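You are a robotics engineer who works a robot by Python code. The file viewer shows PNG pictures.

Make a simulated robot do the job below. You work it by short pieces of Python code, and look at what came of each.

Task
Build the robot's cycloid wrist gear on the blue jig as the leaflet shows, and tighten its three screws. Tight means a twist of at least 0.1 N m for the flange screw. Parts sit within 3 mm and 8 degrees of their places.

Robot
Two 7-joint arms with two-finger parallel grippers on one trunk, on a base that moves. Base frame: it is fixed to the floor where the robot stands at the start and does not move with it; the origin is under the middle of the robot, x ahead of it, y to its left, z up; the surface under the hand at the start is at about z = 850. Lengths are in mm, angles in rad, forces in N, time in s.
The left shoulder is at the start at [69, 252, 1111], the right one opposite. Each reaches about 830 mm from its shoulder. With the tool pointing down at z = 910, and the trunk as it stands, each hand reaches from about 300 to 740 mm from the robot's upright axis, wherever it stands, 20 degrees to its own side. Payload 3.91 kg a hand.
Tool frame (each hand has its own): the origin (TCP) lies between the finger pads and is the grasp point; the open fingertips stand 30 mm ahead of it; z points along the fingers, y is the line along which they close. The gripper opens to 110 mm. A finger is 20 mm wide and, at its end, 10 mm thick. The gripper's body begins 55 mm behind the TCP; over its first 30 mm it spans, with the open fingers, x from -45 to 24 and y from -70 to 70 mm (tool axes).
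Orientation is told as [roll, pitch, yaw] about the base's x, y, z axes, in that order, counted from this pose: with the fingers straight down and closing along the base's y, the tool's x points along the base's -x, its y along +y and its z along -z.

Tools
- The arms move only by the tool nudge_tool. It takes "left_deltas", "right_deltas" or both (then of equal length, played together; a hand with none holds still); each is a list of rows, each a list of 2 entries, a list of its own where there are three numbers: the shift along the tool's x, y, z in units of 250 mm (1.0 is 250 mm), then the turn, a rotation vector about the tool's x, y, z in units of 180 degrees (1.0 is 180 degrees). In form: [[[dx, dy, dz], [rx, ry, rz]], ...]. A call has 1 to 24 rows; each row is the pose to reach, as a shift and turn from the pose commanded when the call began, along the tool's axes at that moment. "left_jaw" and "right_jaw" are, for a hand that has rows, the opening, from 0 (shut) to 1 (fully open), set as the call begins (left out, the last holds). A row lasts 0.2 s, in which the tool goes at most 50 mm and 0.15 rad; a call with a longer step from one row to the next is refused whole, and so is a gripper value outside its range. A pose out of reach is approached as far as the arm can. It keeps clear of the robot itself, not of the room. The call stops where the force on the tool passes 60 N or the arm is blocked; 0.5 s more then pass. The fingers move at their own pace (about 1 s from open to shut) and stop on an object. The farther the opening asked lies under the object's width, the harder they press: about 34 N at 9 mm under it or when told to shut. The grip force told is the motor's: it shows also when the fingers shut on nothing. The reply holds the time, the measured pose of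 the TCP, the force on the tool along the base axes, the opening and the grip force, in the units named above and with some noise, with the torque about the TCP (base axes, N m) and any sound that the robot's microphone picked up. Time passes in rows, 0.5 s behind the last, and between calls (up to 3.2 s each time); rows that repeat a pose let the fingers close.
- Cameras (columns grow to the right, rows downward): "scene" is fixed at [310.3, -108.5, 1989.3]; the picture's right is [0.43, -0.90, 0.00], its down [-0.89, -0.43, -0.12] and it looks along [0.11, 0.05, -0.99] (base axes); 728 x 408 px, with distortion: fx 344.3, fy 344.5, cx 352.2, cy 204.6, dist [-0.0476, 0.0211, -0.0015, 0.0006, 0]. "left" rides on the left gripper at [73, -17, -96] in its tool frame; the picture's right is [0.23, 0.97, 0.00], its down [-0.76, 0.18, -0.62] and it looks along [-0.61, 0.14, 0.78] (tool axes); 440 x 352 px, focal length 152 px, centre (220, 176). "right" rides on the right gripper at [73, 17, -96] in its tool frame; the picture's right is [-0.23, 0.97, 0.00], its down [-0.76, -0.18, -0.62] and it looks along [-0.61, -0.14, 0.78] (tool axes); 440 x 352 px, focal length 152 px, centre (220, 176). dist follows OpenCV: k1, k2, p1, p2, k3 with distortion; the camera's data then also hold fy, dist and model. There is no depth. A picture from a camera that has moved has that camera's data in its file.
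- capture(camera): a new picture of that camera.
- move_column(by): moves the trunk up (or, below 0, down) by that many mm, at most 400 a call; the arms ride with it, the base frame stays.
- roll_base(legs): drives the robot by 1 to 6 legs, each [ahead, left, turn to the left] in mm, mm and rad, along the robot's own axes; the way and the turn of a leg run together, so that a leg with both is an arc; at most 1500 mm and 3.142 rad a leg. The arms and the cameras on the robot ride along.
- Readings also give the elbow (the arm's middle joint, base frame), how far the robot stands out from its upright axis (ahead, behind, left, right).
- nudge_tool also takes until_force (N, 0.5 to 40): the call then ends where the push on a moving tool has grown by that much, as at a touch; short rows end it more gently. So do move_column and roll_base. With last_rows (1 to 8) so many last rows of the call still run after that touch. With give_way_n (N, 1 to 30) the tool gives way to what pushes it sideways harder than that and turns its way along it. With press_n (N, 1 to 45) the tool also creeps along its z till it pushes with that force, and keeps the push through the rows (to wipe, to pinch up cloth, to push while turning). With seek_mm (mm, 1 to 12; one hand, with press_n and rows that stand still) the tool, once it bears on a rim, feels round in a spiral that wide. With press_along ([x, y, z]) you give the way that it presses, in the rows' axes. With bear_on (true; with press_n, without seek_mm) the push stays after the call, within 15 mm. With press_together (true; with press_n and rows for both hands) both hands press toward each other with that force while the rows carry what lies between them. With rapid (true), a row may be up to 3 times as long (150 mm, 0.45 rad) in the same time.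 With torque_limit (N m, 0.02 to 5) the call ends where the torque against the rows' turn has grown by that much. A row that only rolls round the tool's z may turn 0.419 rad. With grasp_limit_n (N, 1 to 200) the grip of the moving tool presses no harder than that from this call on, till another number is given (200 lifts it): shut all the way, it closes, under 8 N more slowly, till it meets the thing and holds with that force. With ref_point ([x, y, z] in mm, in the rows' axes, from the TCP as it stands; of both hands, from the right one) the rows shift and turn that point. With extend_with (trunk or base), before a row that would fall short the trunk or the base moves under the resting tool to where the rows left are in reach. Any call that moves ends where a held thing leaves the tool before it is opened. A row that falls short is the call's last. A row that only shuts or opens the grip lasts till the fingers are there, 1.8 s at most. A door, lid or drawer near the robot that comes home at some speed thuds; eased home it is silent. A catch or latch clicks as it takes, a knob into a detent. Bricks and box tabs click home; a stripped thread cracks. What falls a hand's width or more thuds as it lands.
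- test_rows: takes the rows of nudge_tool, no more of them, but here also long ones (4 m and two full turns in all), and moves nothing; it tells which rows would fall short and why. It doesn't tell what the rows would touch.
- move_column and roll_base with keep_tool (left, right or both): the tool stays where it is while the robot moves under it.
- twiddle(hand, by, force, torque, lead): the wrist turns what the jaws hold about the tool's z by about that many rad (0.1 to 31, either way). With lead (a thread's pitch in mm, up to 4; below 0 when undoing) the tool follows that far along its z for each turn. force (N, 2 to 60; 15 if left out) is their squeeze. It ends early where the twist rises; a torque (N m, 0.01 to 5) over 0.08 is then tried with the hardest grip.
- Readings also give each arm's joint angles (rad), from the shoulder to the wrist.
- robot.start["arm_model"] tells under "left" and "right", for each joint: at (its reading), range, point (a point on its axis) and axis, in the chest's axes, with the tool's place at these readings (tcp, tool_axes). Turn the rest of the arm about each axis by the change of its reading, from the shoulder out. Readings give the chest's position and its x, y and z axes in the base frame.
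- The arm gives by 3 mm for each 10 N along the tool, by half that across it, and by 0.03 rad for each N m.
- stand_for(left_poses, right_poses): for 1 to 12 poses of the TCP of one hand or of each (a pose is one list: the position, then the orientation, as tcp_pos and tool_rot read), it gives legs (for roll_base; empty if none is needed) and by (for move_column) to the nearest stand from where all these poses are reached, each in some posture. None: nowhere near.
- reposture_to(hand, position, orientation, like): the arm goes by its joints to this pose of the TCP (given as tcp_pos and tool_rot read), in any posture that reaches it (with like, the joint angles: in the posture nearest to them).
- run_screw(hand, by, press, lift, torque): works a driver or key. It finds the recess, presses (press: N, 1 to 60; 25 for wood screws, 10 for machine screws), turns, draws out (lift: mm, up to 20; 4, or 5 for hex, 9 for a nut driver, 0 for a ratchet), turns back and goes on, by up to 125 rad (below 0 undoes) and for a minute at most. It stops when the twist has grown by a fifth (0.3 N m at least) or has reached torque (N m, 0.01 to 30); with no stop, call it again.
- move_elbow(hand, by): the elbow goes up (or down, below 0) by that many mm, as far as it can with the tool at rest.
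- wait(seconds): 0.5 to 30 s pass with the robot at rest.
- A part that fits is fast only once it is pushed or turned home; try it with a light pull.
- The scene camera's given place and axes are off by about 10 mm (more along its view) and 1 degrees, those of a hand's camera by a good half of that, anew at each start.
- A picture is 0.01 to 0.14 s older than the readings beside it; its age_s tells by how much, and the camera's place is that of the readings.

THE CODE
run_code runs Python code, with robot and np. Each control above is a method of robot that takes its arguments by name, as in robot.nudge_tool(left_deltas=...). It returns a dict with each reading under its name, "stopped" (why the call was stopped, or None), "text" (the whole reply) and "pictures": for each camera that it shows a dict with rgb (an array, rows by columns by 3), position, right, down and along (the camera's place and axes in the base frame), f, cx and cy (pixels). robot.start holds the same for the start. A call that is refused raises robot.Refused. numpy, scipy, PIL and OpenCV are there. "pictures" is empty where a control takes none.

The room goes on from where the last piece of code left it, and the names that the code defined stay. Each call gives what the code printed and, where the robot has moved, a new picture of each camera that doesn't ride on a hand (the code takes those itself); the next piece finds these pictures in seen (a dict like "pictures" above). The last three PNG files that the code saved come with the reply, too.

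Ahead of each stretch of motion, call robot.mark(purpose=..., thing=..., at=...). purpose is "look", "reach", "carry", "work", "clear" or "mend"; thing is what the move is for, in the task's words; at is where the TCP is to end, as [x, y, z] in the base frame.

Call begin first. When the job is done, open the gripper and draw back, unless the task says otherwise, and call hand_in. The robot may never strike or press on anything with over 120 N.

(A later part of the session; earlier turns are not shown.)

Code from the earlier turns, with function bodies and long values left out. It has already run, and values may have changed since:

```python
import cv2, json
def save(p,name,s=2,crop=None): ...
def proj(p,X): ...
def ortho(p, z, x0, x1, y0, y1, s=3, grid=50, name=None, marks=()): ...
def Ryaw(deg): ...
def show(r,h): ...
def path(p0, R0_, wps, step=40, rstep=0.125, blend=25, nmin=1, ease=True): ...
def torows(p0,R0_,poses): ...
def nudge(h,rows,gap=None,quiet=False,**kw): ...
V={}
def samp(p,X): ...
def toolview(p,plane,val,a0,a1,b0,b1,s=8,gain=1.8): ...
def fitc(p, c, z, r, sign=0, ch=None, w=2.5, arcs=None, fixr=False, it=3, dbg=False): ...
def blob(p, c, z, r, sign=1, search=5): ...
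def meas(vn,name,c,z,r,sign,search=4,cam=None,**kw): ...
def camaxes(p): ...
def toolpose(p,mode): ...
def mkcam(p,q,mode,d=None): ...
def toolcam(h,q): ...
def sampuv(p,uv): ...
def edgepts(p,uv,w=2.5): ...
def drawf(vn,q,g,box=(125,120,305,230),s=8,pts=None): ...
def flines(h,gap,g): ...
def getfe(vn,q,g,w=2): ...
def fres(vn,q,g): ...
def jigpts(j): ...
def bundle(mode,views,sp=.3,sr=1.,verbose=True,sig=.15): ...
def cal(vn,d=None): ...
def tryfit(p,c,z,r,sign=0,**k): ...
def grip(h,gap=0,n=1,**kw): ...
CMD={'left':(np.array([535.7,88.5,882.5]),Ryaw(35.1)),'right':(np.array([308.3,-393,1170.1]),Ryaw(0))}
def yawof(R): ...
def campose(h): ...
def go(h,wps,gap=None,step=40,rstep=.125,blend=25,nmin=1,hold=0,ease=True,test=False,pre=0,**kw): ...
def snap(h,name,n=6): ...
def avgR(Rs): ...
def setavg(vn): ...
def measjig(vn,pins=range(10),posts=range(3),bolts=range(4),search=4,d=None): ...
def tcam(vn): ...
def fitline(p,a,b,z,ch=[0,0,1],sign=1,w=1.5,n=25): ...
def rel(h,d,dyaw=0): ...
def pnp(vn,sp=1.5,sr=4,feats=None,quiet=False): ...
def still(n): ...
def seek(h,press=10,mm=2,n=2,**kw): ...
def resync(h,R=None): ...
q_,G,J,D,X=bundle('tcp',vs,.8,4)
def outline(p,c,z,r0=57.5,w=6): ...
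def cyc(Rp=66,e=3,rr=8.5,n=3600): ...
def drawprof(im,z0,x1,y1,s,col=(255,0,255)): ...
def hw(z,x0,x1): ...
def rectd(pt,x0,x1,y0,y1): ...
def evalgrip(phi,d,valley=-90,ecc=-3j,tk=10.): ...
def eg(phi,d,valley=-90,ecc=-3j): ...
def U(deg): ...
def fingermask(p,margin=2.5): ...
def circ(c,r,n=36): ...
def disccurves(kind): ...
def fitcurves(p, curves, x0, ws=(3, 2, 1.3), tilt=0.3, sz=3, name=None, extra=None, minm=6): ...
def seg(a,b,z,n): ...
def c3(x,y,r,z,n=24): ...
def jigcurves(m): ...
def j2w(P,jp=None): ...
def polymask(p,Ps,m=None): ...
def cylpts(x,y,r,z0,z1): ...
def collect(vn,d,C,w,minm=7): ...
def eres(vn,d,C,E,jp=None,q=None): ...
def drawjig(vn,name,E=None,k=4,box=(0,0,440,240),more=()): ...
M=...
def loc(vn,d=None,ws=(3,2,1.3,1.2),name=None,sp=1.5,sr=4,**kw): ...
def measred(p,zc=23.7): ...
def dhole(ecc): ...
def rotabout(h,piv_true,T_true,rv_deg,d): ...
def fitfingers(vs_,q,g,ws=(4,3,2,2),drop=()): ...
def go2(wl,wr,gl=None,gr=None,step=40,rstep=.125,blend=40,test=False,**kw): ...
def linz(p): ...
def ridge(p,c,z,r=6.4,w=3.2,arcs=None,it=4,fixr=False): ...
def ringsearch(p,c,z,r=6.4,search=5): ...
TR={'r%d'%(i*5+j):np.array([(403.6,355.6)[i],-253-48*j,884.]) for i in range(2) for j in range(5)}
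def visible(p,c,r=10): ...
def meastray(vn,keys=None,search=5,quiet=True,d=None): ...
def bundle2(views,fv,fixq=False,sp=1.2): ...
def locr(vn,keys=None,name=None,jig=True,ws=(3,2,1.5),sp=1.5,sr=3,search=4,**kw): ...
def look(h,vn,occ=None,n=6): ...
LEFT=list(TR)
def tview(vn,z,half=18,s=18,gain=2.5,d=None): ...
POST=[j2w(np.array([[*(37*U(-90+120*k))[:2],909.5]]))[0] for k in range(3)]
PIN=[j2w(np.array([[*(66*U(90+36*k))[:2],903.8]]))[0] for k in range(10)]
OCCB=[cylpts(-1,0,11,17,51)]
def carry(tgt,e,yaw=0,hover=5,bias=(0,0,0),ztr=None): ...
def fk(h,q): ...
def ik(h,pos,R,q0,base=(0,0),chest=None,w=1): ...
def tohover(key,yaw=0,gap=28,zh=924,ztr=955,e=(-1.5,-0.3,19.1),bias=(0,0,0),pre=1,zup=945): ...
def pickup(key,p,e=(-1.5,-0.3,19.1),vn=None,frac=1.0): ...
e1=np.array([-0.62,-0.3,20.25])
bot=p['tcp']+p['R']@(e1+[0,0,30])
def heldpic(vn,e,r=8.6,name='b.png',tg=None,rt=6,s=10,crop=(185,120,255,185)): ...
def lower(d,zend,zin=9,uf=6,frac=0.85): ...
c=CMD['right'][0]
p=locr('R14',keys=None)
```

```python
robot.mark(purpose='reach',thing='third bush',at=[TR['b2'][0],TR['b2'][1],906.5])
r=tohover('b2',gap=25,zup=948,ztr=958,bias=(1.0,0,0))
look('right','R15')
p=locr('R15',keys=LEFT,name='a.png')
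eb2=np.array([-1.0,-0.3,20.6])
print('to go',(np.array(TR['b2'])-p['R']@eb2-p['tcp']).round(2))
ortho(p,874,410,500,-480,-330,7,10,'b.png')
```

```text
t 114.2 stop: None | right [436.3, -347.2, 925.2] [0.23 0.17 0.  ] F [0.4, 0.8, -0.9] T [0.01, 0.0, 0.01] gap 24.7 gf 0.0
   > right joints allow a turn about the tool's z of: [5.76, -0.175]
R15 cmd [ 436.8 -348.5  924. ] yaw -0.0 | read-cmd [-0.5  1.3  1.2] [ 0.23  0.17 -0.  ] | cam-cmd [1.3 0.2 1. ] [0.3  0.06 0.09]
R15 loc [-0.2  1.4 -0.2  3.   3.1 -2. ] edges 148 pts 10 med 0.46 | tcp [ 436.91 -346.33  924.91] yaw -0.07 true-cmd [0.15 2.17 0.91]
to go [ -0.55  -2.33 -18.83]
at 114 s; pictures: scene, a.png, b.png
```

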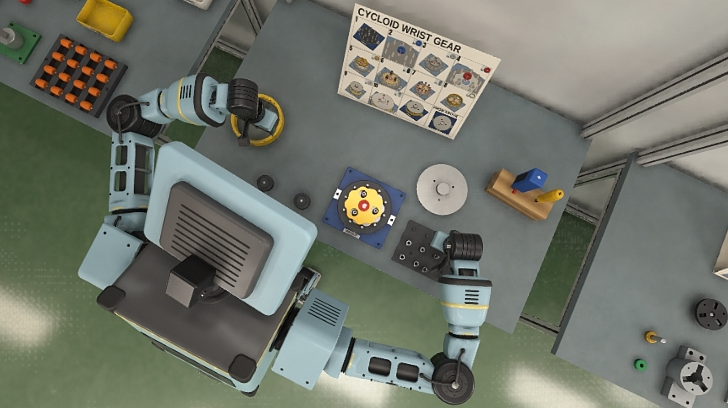

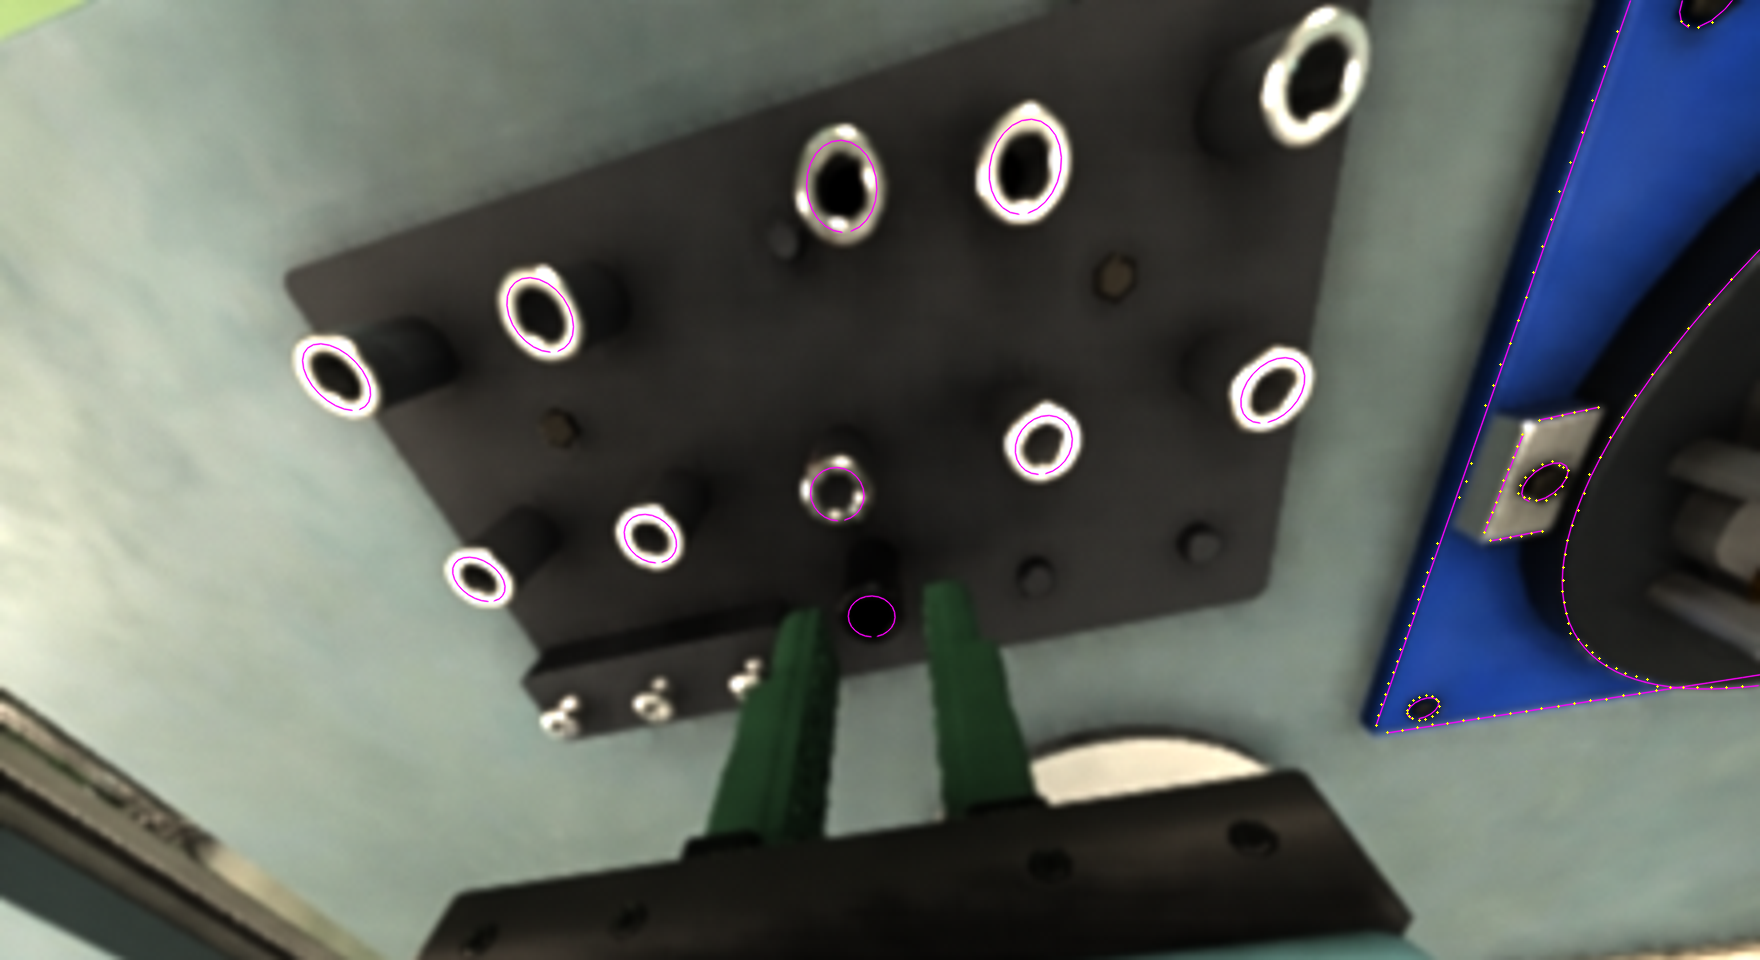

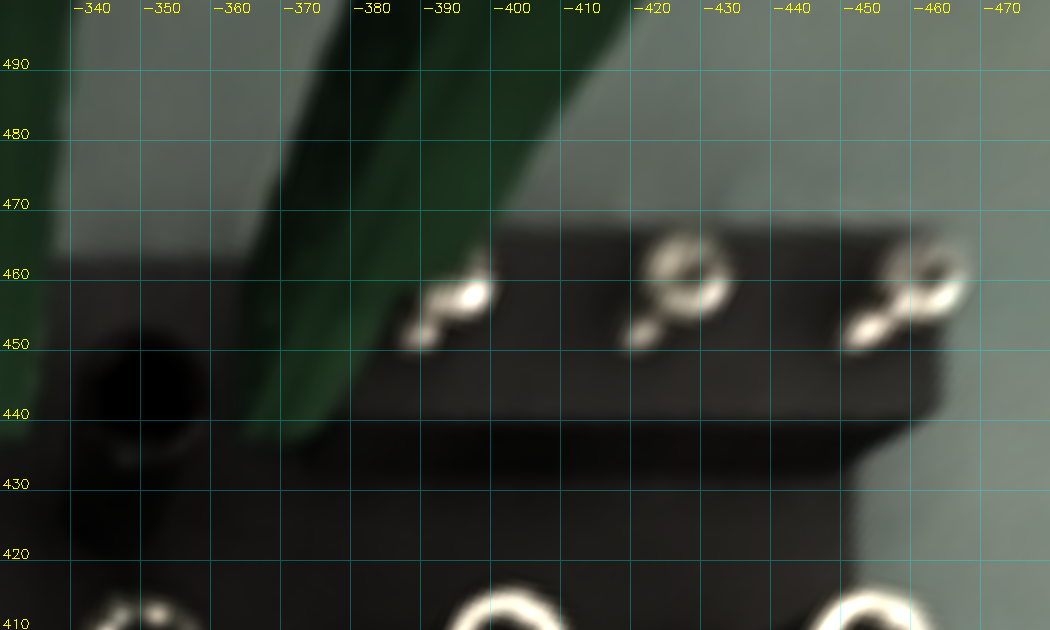

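```python
pickup('b2',p,e=eb2+[0,0,0.4],frac=0.7)
look('right','R16',OCCB)
LEFT.remove('b2')
p=locr('R16',keys=LEFT)
e2=p['R'].T@(np.array(TR['b2'])-p['tcp']);print('e',e2.round(2))
e2[1]=-0.3
heldpic('R16',e2)
```

```text
t 115.2 stop: None | right [438.1, -347.9, 906.8] [0.23 0.06 0.  ] F [-0.9, 0.9, 0.2] T [0.0, 0.02, -0.01] gap 24.7 gf 0.0
   > right joints allow a turn about the tool's z of: [5.76, -0.175]
t 115.8 stop: None | right [438.1, -347.8, 906.8] [0.23 0.06 0.  ] F [0.2, -0.5, 0.9] T [0.01, 0.02, 0.02] gap 16.9 gf 34.1
   > right joints allow a turn about the tool's z of: [5.76, -0.175]
R16 cmd [ 436.4 -350.1  905.6] yaw -0.0 | read-cmd [1.7 2.3 1.2] [ 0.23  0.06 -0.  ] | cam-cmd [ 2.   0.2 -0.4] [0.27 0.13 0.1 ]
R16 loc [-0.6  0.9 -0.3  2.7  3.3 -1.9] edges 114 pts 8 med 0.58 | tcp [ 437.69 -347.97  905.67] yaw -0.06 true-cmd [1.32 2.16 0.1 ]
e [ 0.33 -0.97 20.19]
at 116 s; pictures: scene, b.png
```

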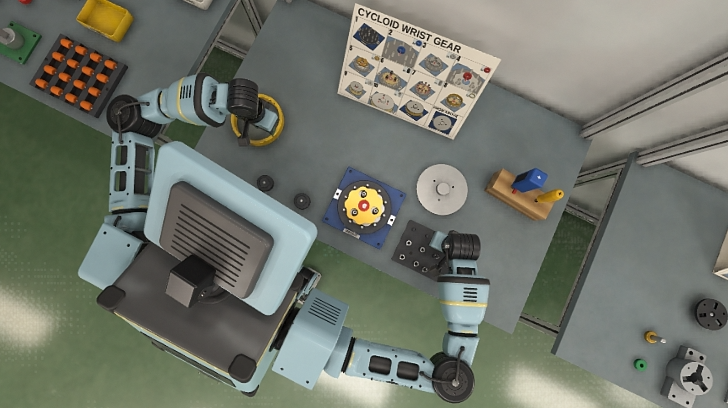

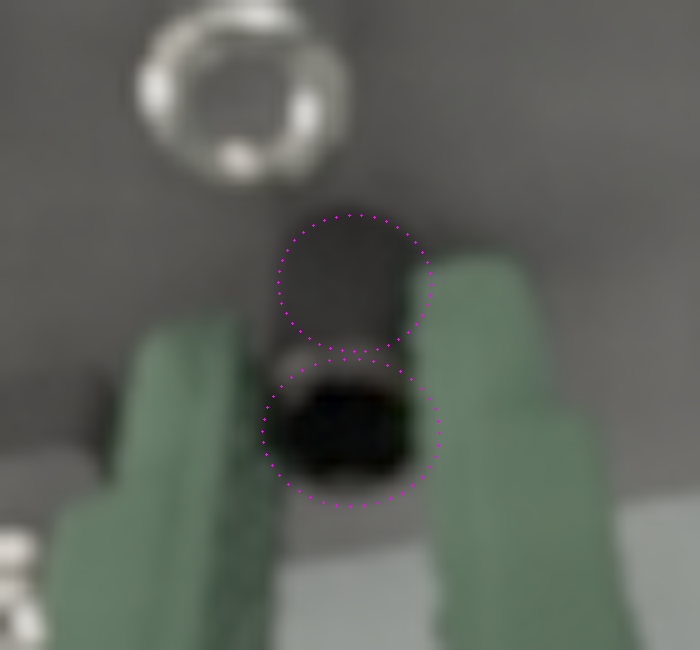

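```python
robot.mark(purpose='carry',thing='third bush',at=[POST[0][0],POST[0][1],929])
r=carry(POST[0],e2,hover=4,bias=(0,1.0,1.0))
look('right','R17',OCCB)
p=locr('R17',keys=None)
bot=p['tcp']+p['R']@(e2+[0,0,30])
print('bottom to go',(POST[0]-bot).round(2))
heldpic('R17',e2,tg=POST[0]);save(V['R17'],'a.png',3)
```

```text
t 118.0 stop: None | right [446.2, -113.3, 967.1] [ 0.11  0.17 -0.11] F [-0.2, 0.0, -0.9] T [0.0, -0.01, -0.01] gap 16.9 gf 34.3
   > right joints allow a turn about the tool's z of: [5.061, -0.873]
R17 cmd [ 447.  -114.4  964.7] yaw -0.0 | read-cmd [-0.8  1.1  2.4] [ 0.11  0.17 -0.11] | cam-cmd [0.9 0.6 0.9] [ 0.24  0.14 -0.04]
R17 loc [ 0.9  0.1 -1.   0.7 -0.3  0.2] edges 500 pts 0 med 0.51 | tcp [ 447.87 -113.49  965.35] yaw -0.06 true-cmd [0.92 0.94 0.66]
bottom to go [-0.79 -2.13 -5.66]
at 118 s; pictures: scene, b.png, a.png
```

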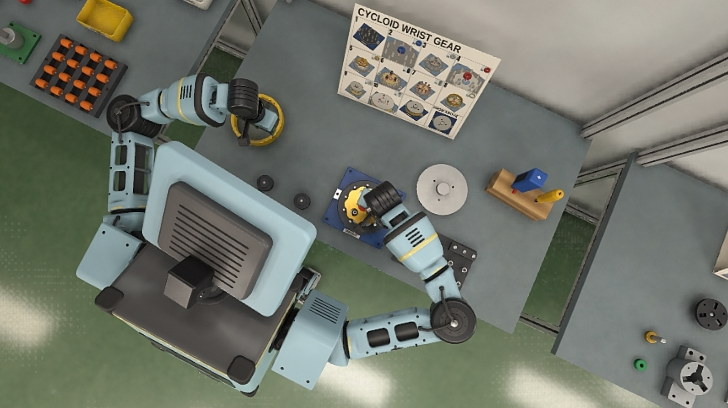

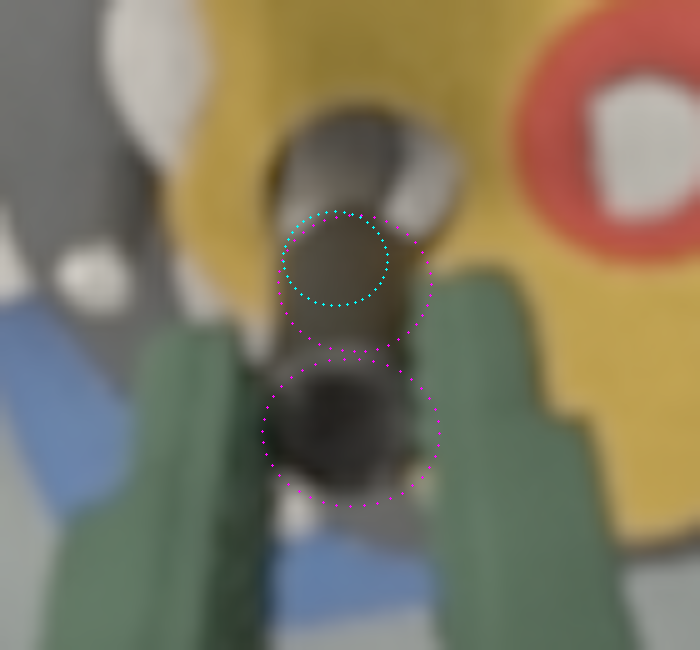

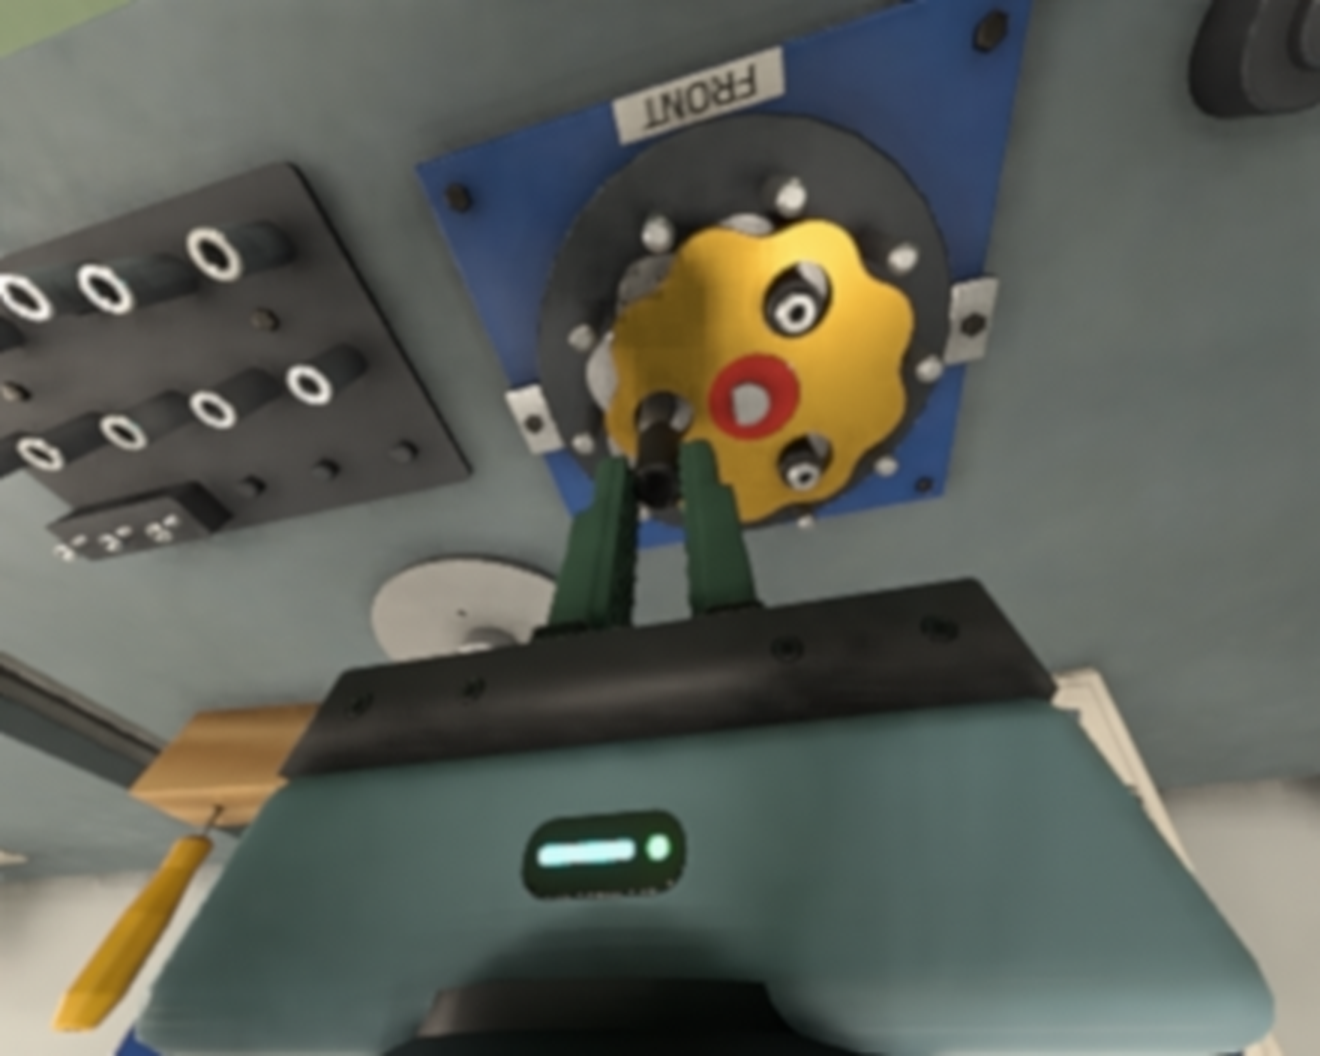

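```python
r=lower(POST[0]-bot,928.7,frac=1.0)
look('right','R18',OCCB)
p=locr('R18',keys=None)
heldpic('R18',e2,tg=POST[0])
```

```text
t 120.9 stop: None | right [446.0, -115.0, 929.1] [ 0.29 -0.06 -0.11] F [3.8, -2.1, -0.2] T [-0.04, -0.09, 0.0] gap 16.9 gf 33.9
   > right joints allow a turn about the tool's z of: [5.061, -0.873]
R18 cmd [ 446.2 -116.6  928.7] yaw -0.0 | read-cmd [-0.2  1.6  0.4] [ 0.29 -0.06 -0.11] | cam-cmd [ 2.9 -0.7  0.5] [ 0.37 -0.14 -0.01]
R18 loc [-1.1  0.6  0.2  0.8 -1.3 -0.6] edges 464 pts 0 med 0.46 | tcp [ 446.43 -115.56  929.29] yaw -0.10 true-cmd [0.27 1.01 0.59]
at 121 s; pictures: scene, b.png
```

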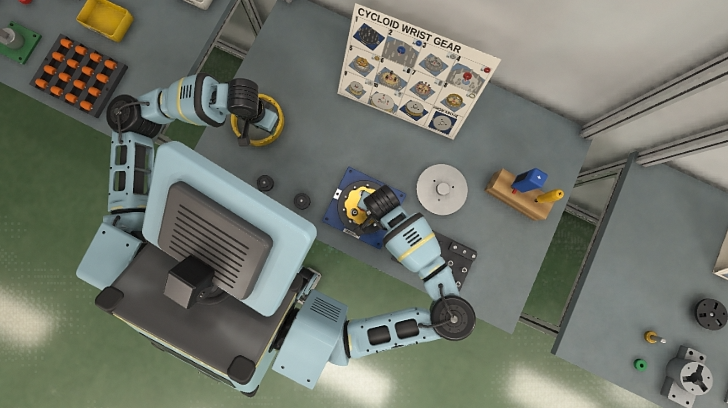

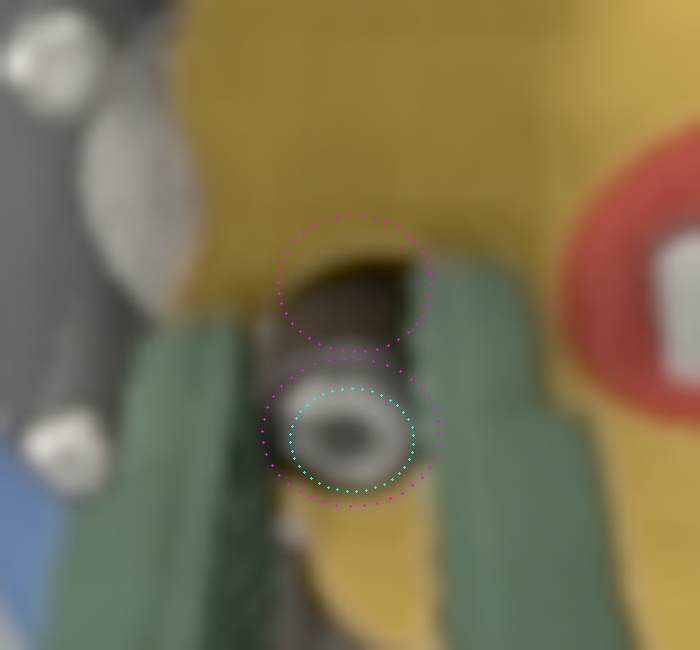

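```python
print(list(jigcurves(M).keys()))
```

```text
['pl0', 'pl1', 'pl2', 'pl3', 'la0', 'la1', 'co1', 'ce11', 'bo11', 'ce1-1', 'bo1-1', 'cb1', 'la-1', 'co-1', 'ce-11', 'bo-11', 'ce-1-1', 'bo-1-1', 'cb-1', 'base', 'pin0', 'pin1', 'pin2', 'pin3', 'pin4', 'pin5', 'pin6', 'pin7', 'pin8', 'pin9', 'post0', 'post1', 'post2']
at 121 s; pictures: none, as the robot has not moved
```

```python
_jc0=jigcurves;ON=set()
def jigcurves(m):
    C=_jc0(m)
    for k in ON: C['pin%d'%k]=c3(*(66*U(90+36*k))[:2],8.2,903.3,24)
    return C
ER=np.array([-0.8,-0.3,20.0])
def hov(key,yaw=0,gap=24,vn=None,**kw):
    robot.mark(purpose='reach',thing='roller',at=[float(TR[key][0]),float(TR[key][1]),905.5])
    r=tohover(key,yaw=yaw,gap=gap,e=ER,zup=948,ztr=956,**kw)
    vn='H'+key;look('right',vn);p=locr(vn,keys=LEFT,name='a.png')
    d=np.array(TR[key])-p['R']@ER-p['tcp'];print('to go',d.round(2));return p,d
p,d=hov('r0',gap=23)
```

```text
t 122.9 stop: None | right [401.4, -249.2, 924.5] [ 0.23  0.34 -0.11] F [-1.3, -0.3, -0.5] T [0.03, -0.01, -0.02] gap 22.4 gf 0.1
   > right joints allow a turn about the tool's z of: [5.411, -0.524]
Hr0 cmd [ 402.7 -252.4  924. ] yaw -0.0 | read-cmd [-1.3  3.2  0.5] [ 0.23  0.34 -0.12] | cam-cmd [-0.6  0.7 -0.8] [0.36 0.23 0.  ]
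Hr0 loc [-0.1  1.2 -0.2  2.5 -1.3  0.6] edges 267 pts 9 med 0.62 | tcp [ 401.64 -249.28  923.63] yaw -0.02 true-cmd [-1.02  3.12 -0.37]
to go [  1.1   -3.27 -18.22]
at 123 s; pictures: scene, a.png
```

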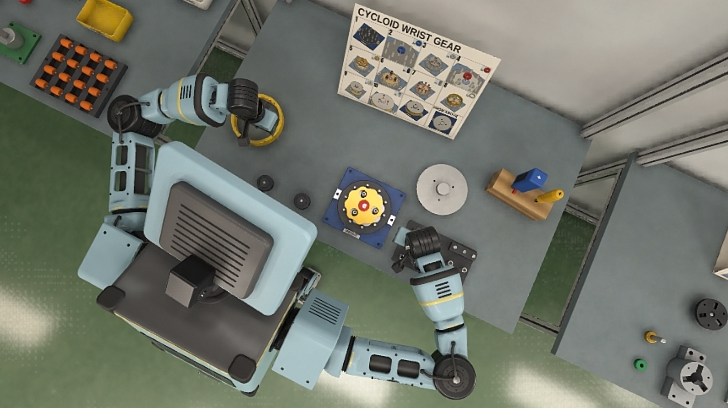

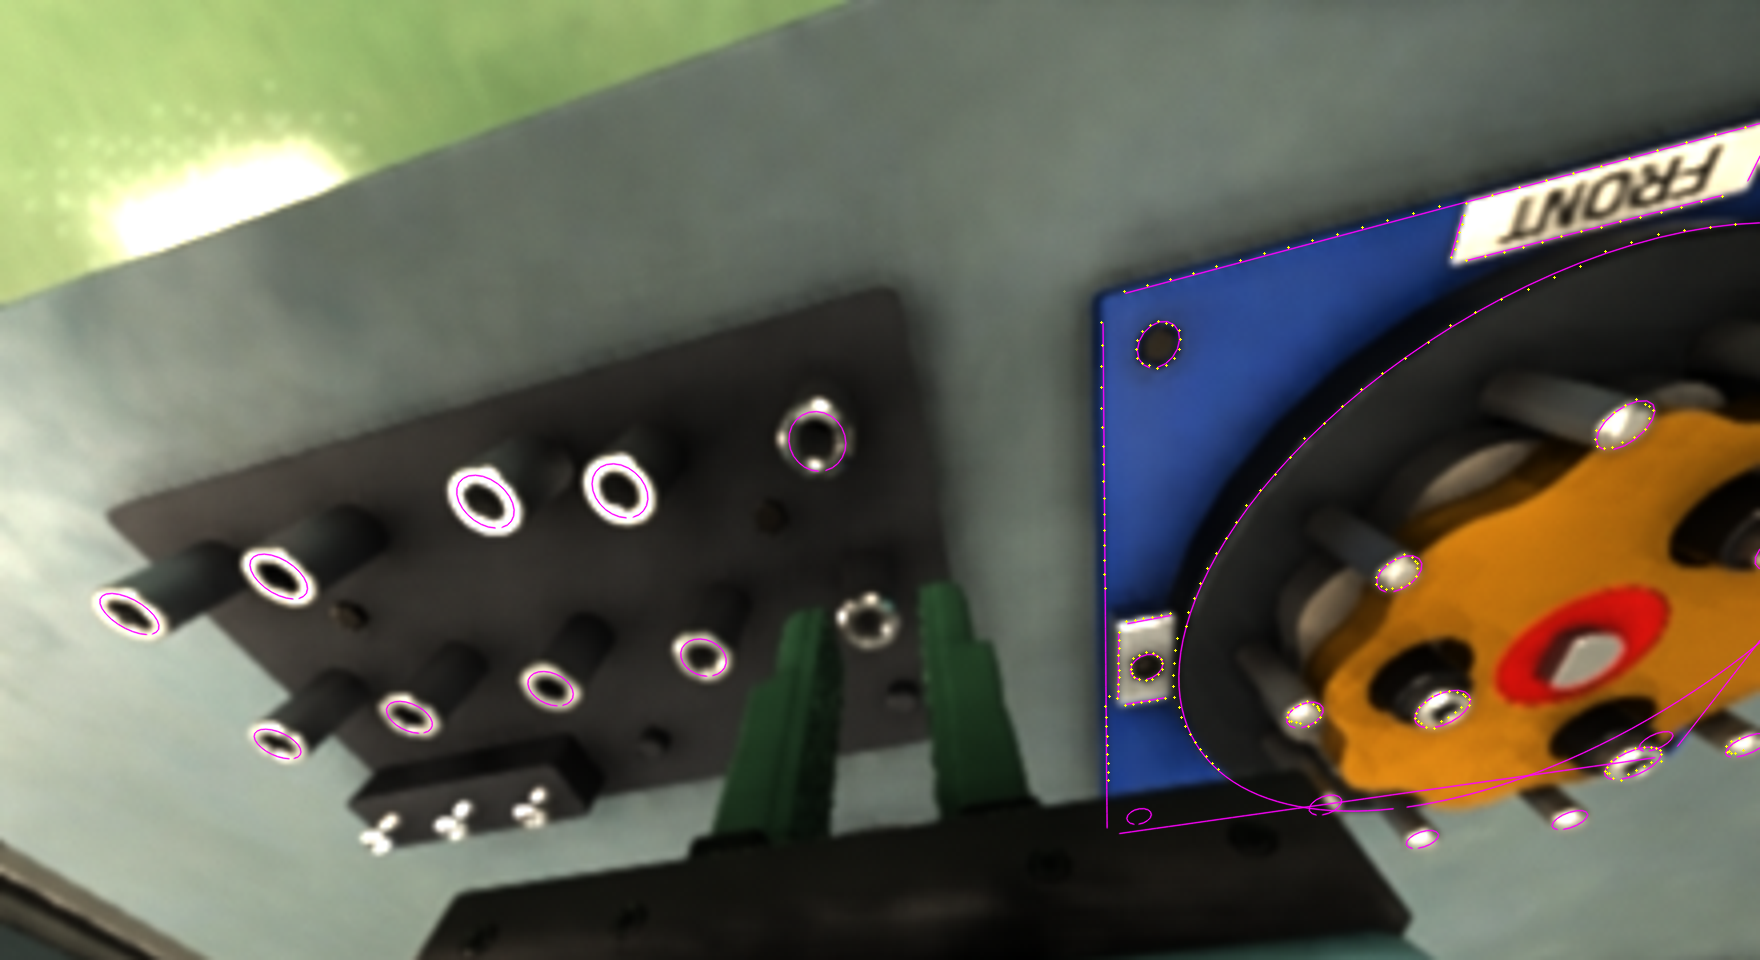

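```python
def take(key,p,frac=0.9):
    pickup(key,p,e=ER,frac=frac)
    vn='G'+key;look('right',vn,OCCB);LEFT.remove(key)
    p=locr(vn,keys=LEFT if LEFT else None)
    e=p['R'].T@(np.array(TR[key])-p['tcp']);print('e',e.round(2));e[1]=-0.3
    heldpic(vn,e,r=8);return e
e=take('r0',p)
def crop(vn,P,half=25,s=12,g=0.7,name='c.png'):
    p=cal(vn,D[vn]);uv=proj(p,np.array(P,float));x,y=int(uv[0]),int(uv[1])
    img=np.clip(V[vn].get('raw',V[vn]['f32']),0,255).astype(np.float32)
    x0,y0=max(0,x-half),max(0,y-half)
    im=cv2.resize(img[y0:y+half,x0:x+half],None,fx=s,fy=s,interpolation=cv2.INTER_CUBIC)
    im=np.clip(255*(np.clip(im,0,255)/255)**g,0,255).astype(np.uint8).copy()
    return im,lambda P:((proj(p,P)-[x0,y0]+.5)*s-.5)
from PIL import Image
ims=[]
for vn in ['Hr0','Gr0']:
    im,f=crop(vn,POST[0]-[0,0,6],24,14)
    th=np.linspace(0,2*np.pi,40)
    for z,r_,col in [(903.5,8.6,(255,0,255)),(909.5,6,(0,255,255))]:
        for q in f(np.array([[POST[0][0]+r_*np.cos(t),POST[0][1]+r_*np.sin(t),z] for t in th])):cv2.circle(im,(int(q[0]),int(q[1])),1,col,-1)
    ims.append(im)
Image.fromarray(np.hstack(ims)).save('c.png')
```

```text
t 124.0 stop: None | right [403.2, -254.8, 905.7] [ 0.17  0.34 -0.11] F [-0.8, -0.1, -0.2] T [0.02, 0.02, 0.0] gap 22.4 gf 0.0
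   > right joints allow a turn about the tool's z of: [5.411, -0.524]
t 124.5 stop: None | right [403.2, -254.6, 905.5] [ 0.17  0.34 -0.11] F [0.1, 0.5, 0.3] T [0.05, -0.01, -0.05] gap 14.7 gf 34.6
   > right joints allow a turn about the tool's z of: [5.411, -0.524]
Gr0 cmd [ 403.7 -255.3  905.8] yaw -0.0 | read-cmd [-0.5  0.7 -0.3] [ 0.17  0.34 -0.12] | cam-cmd [ 0.2  1.3 -1.3] [0.29 0.28 0.03]
Gr0 loc [ 0.   0.8 -0.2 -1.  -5.1 -0.1] edges 212 pts 9 med 0.69 | tcp [ 403.54 -253.57  904.74] yaw -0.05 true-cmd [-0.11  1.77 -1.04]
e [ 0.07  0.81 19.34]
at 125 s; pictures: scene, b.png, c.png
```

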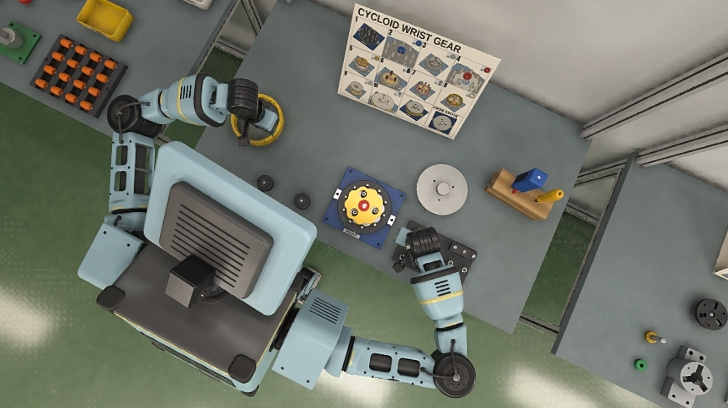

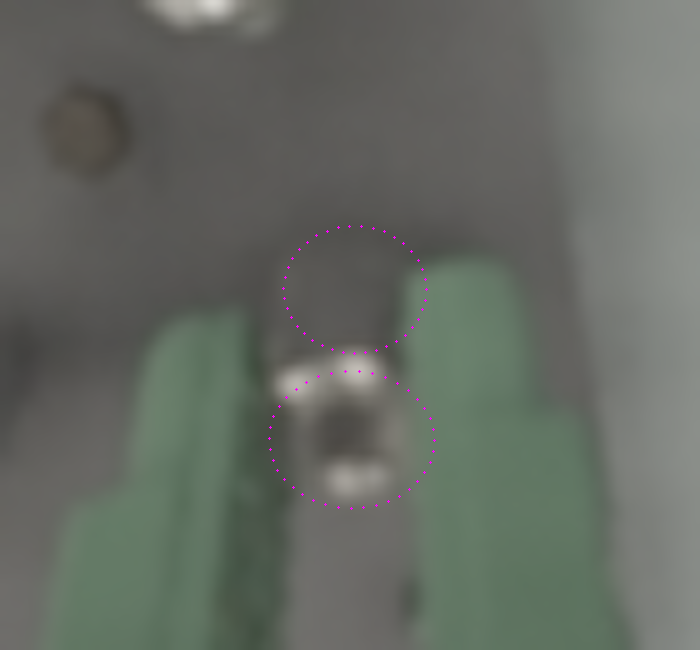

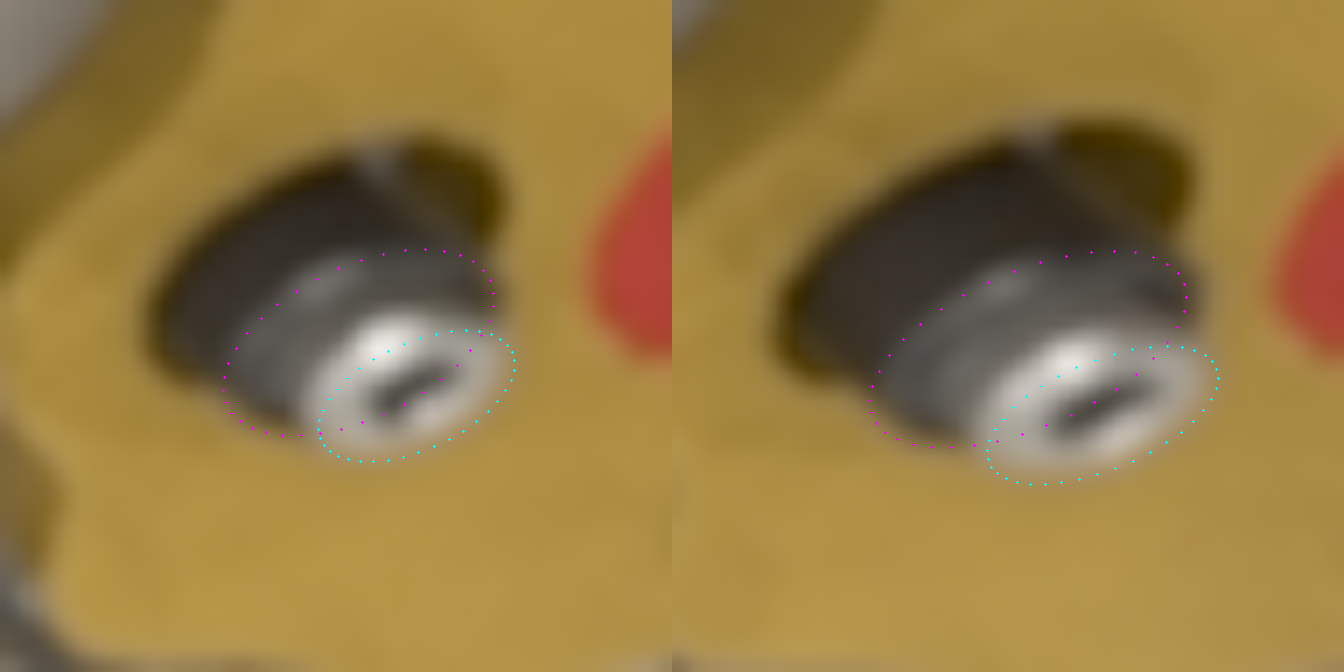

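```python
def bring(k,e,yaw=0,bias=(0,0,0),hover=4.5):
    robot.mark(purpose='carry',thing='roller',at=[float(PIN[k][0]),float(PIN[k][1]),929])
    r=carry(PIN[k],e,yaw=yaw,hover=hover,bias=bias,ztr=970)
    return aim(k,e)
def aim(k,e,vn=None):
    vn=vn or 'P%d'%k;look('right',vn,OCCB);p=locr(vn,keys=None,name='a.png')
    d=PIN[k]-(p['tcp']+p['R']@(e+[0,0,30]));print('bottom to go',d.round(2))
    heldpic(vn,e,r=8,tg=PIN[k],rt=4.45);return d
d=bring(0,e)
```

```text
t 126.8 stop: None | right [447.1, -10.1, 959.7] [ 0.17  0.34 -0.11] F [0.5, -0.4, -0.6] T [0.05, 0.0, 0.04] gap 14.7 gf 34.1
   > right joints allow a turn about the tool's z of: [4.887, -1.047]
P0 cmd [446.8 -12.4 957.6] yaw -0.0 | read-cmd [0.3 2.3 2.1] [ 0.17  0.34 -0.12] | cam-cmd [1.9 1.6 2.2] [ 0.31  0.21 -0.07]
P0 loc [ 0.5  1.8 -1.2 -2.9  2.4 -1.5] edges 468 pts 0 med 0.69 | tcp [448.34  -8.73 958.54] yaw -0.18 true-cmd [1.56 3.71 0.91]
bottom to go [-1.21 -3.77 -5.41]
at 127 s; pictures: scene, a.png, b.png
```

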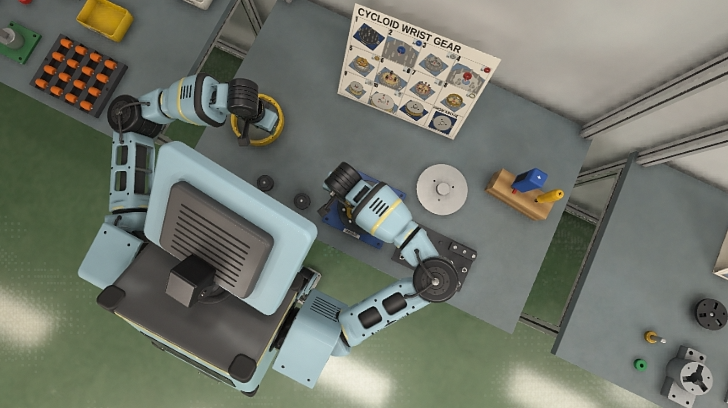

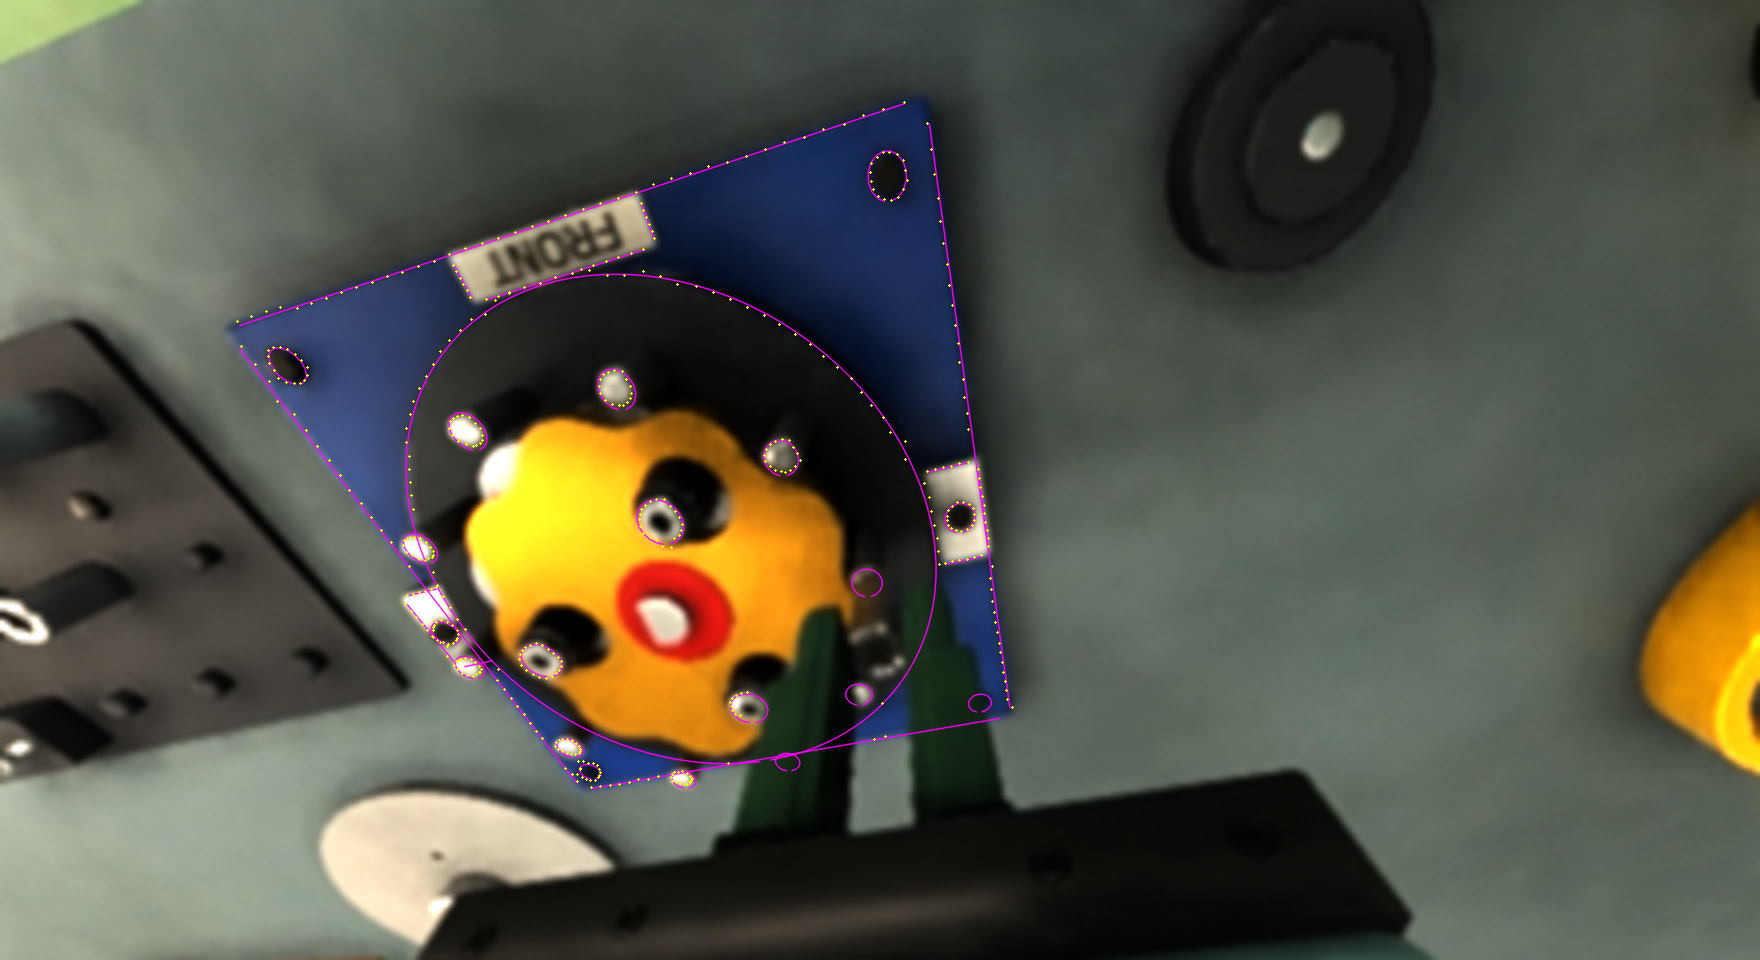

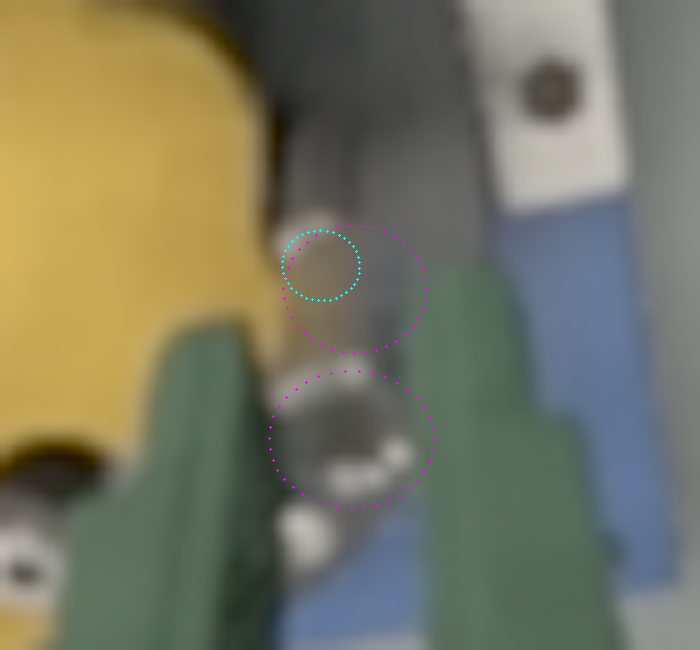

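```python
def near(k,e,d,h=2.0,frac=0.85):
    c=CMD['right'][0];go('right',[(c+[d[0]*frac,d[1]*frac,d[2]+h],None)],nmin=2)
    return aim(k,e,'N%d'%k)
d=near(0,e,d)
```

```text
t 127.7 stop: None | right [446.0, -13.4, 954.8] [ 0.17  0.34 -0.11] F [-0.1, -1.0, -0.4] T [0.0, 0.0, -0.02] gap 14.7 gf 33.7
   > right joints allow a turn about the tool's z of: [4.887, -1.047]
N0 cmd [445.8 -15.6 954.2] yaw -0.0 | read-cmd [0.2 2.2 0.6] [ 0.17  0.34 -0.12] | cam-cmd [1.8 0.4 1. ] [0.28 0.28 0.02]
N0 loc [ 0.1  1.3 -0.  -2.6  1.6 -2.4] edges 472 pts 0 med 0.69 | tcp [446.91 -12.99 954.99] yaw -0.18 true-cmd [1.16 2.65 0.76]
bottom to go [ 0.22  0.49 -1.85]
at 128 s; pictures: scene, a.png, b.png
```

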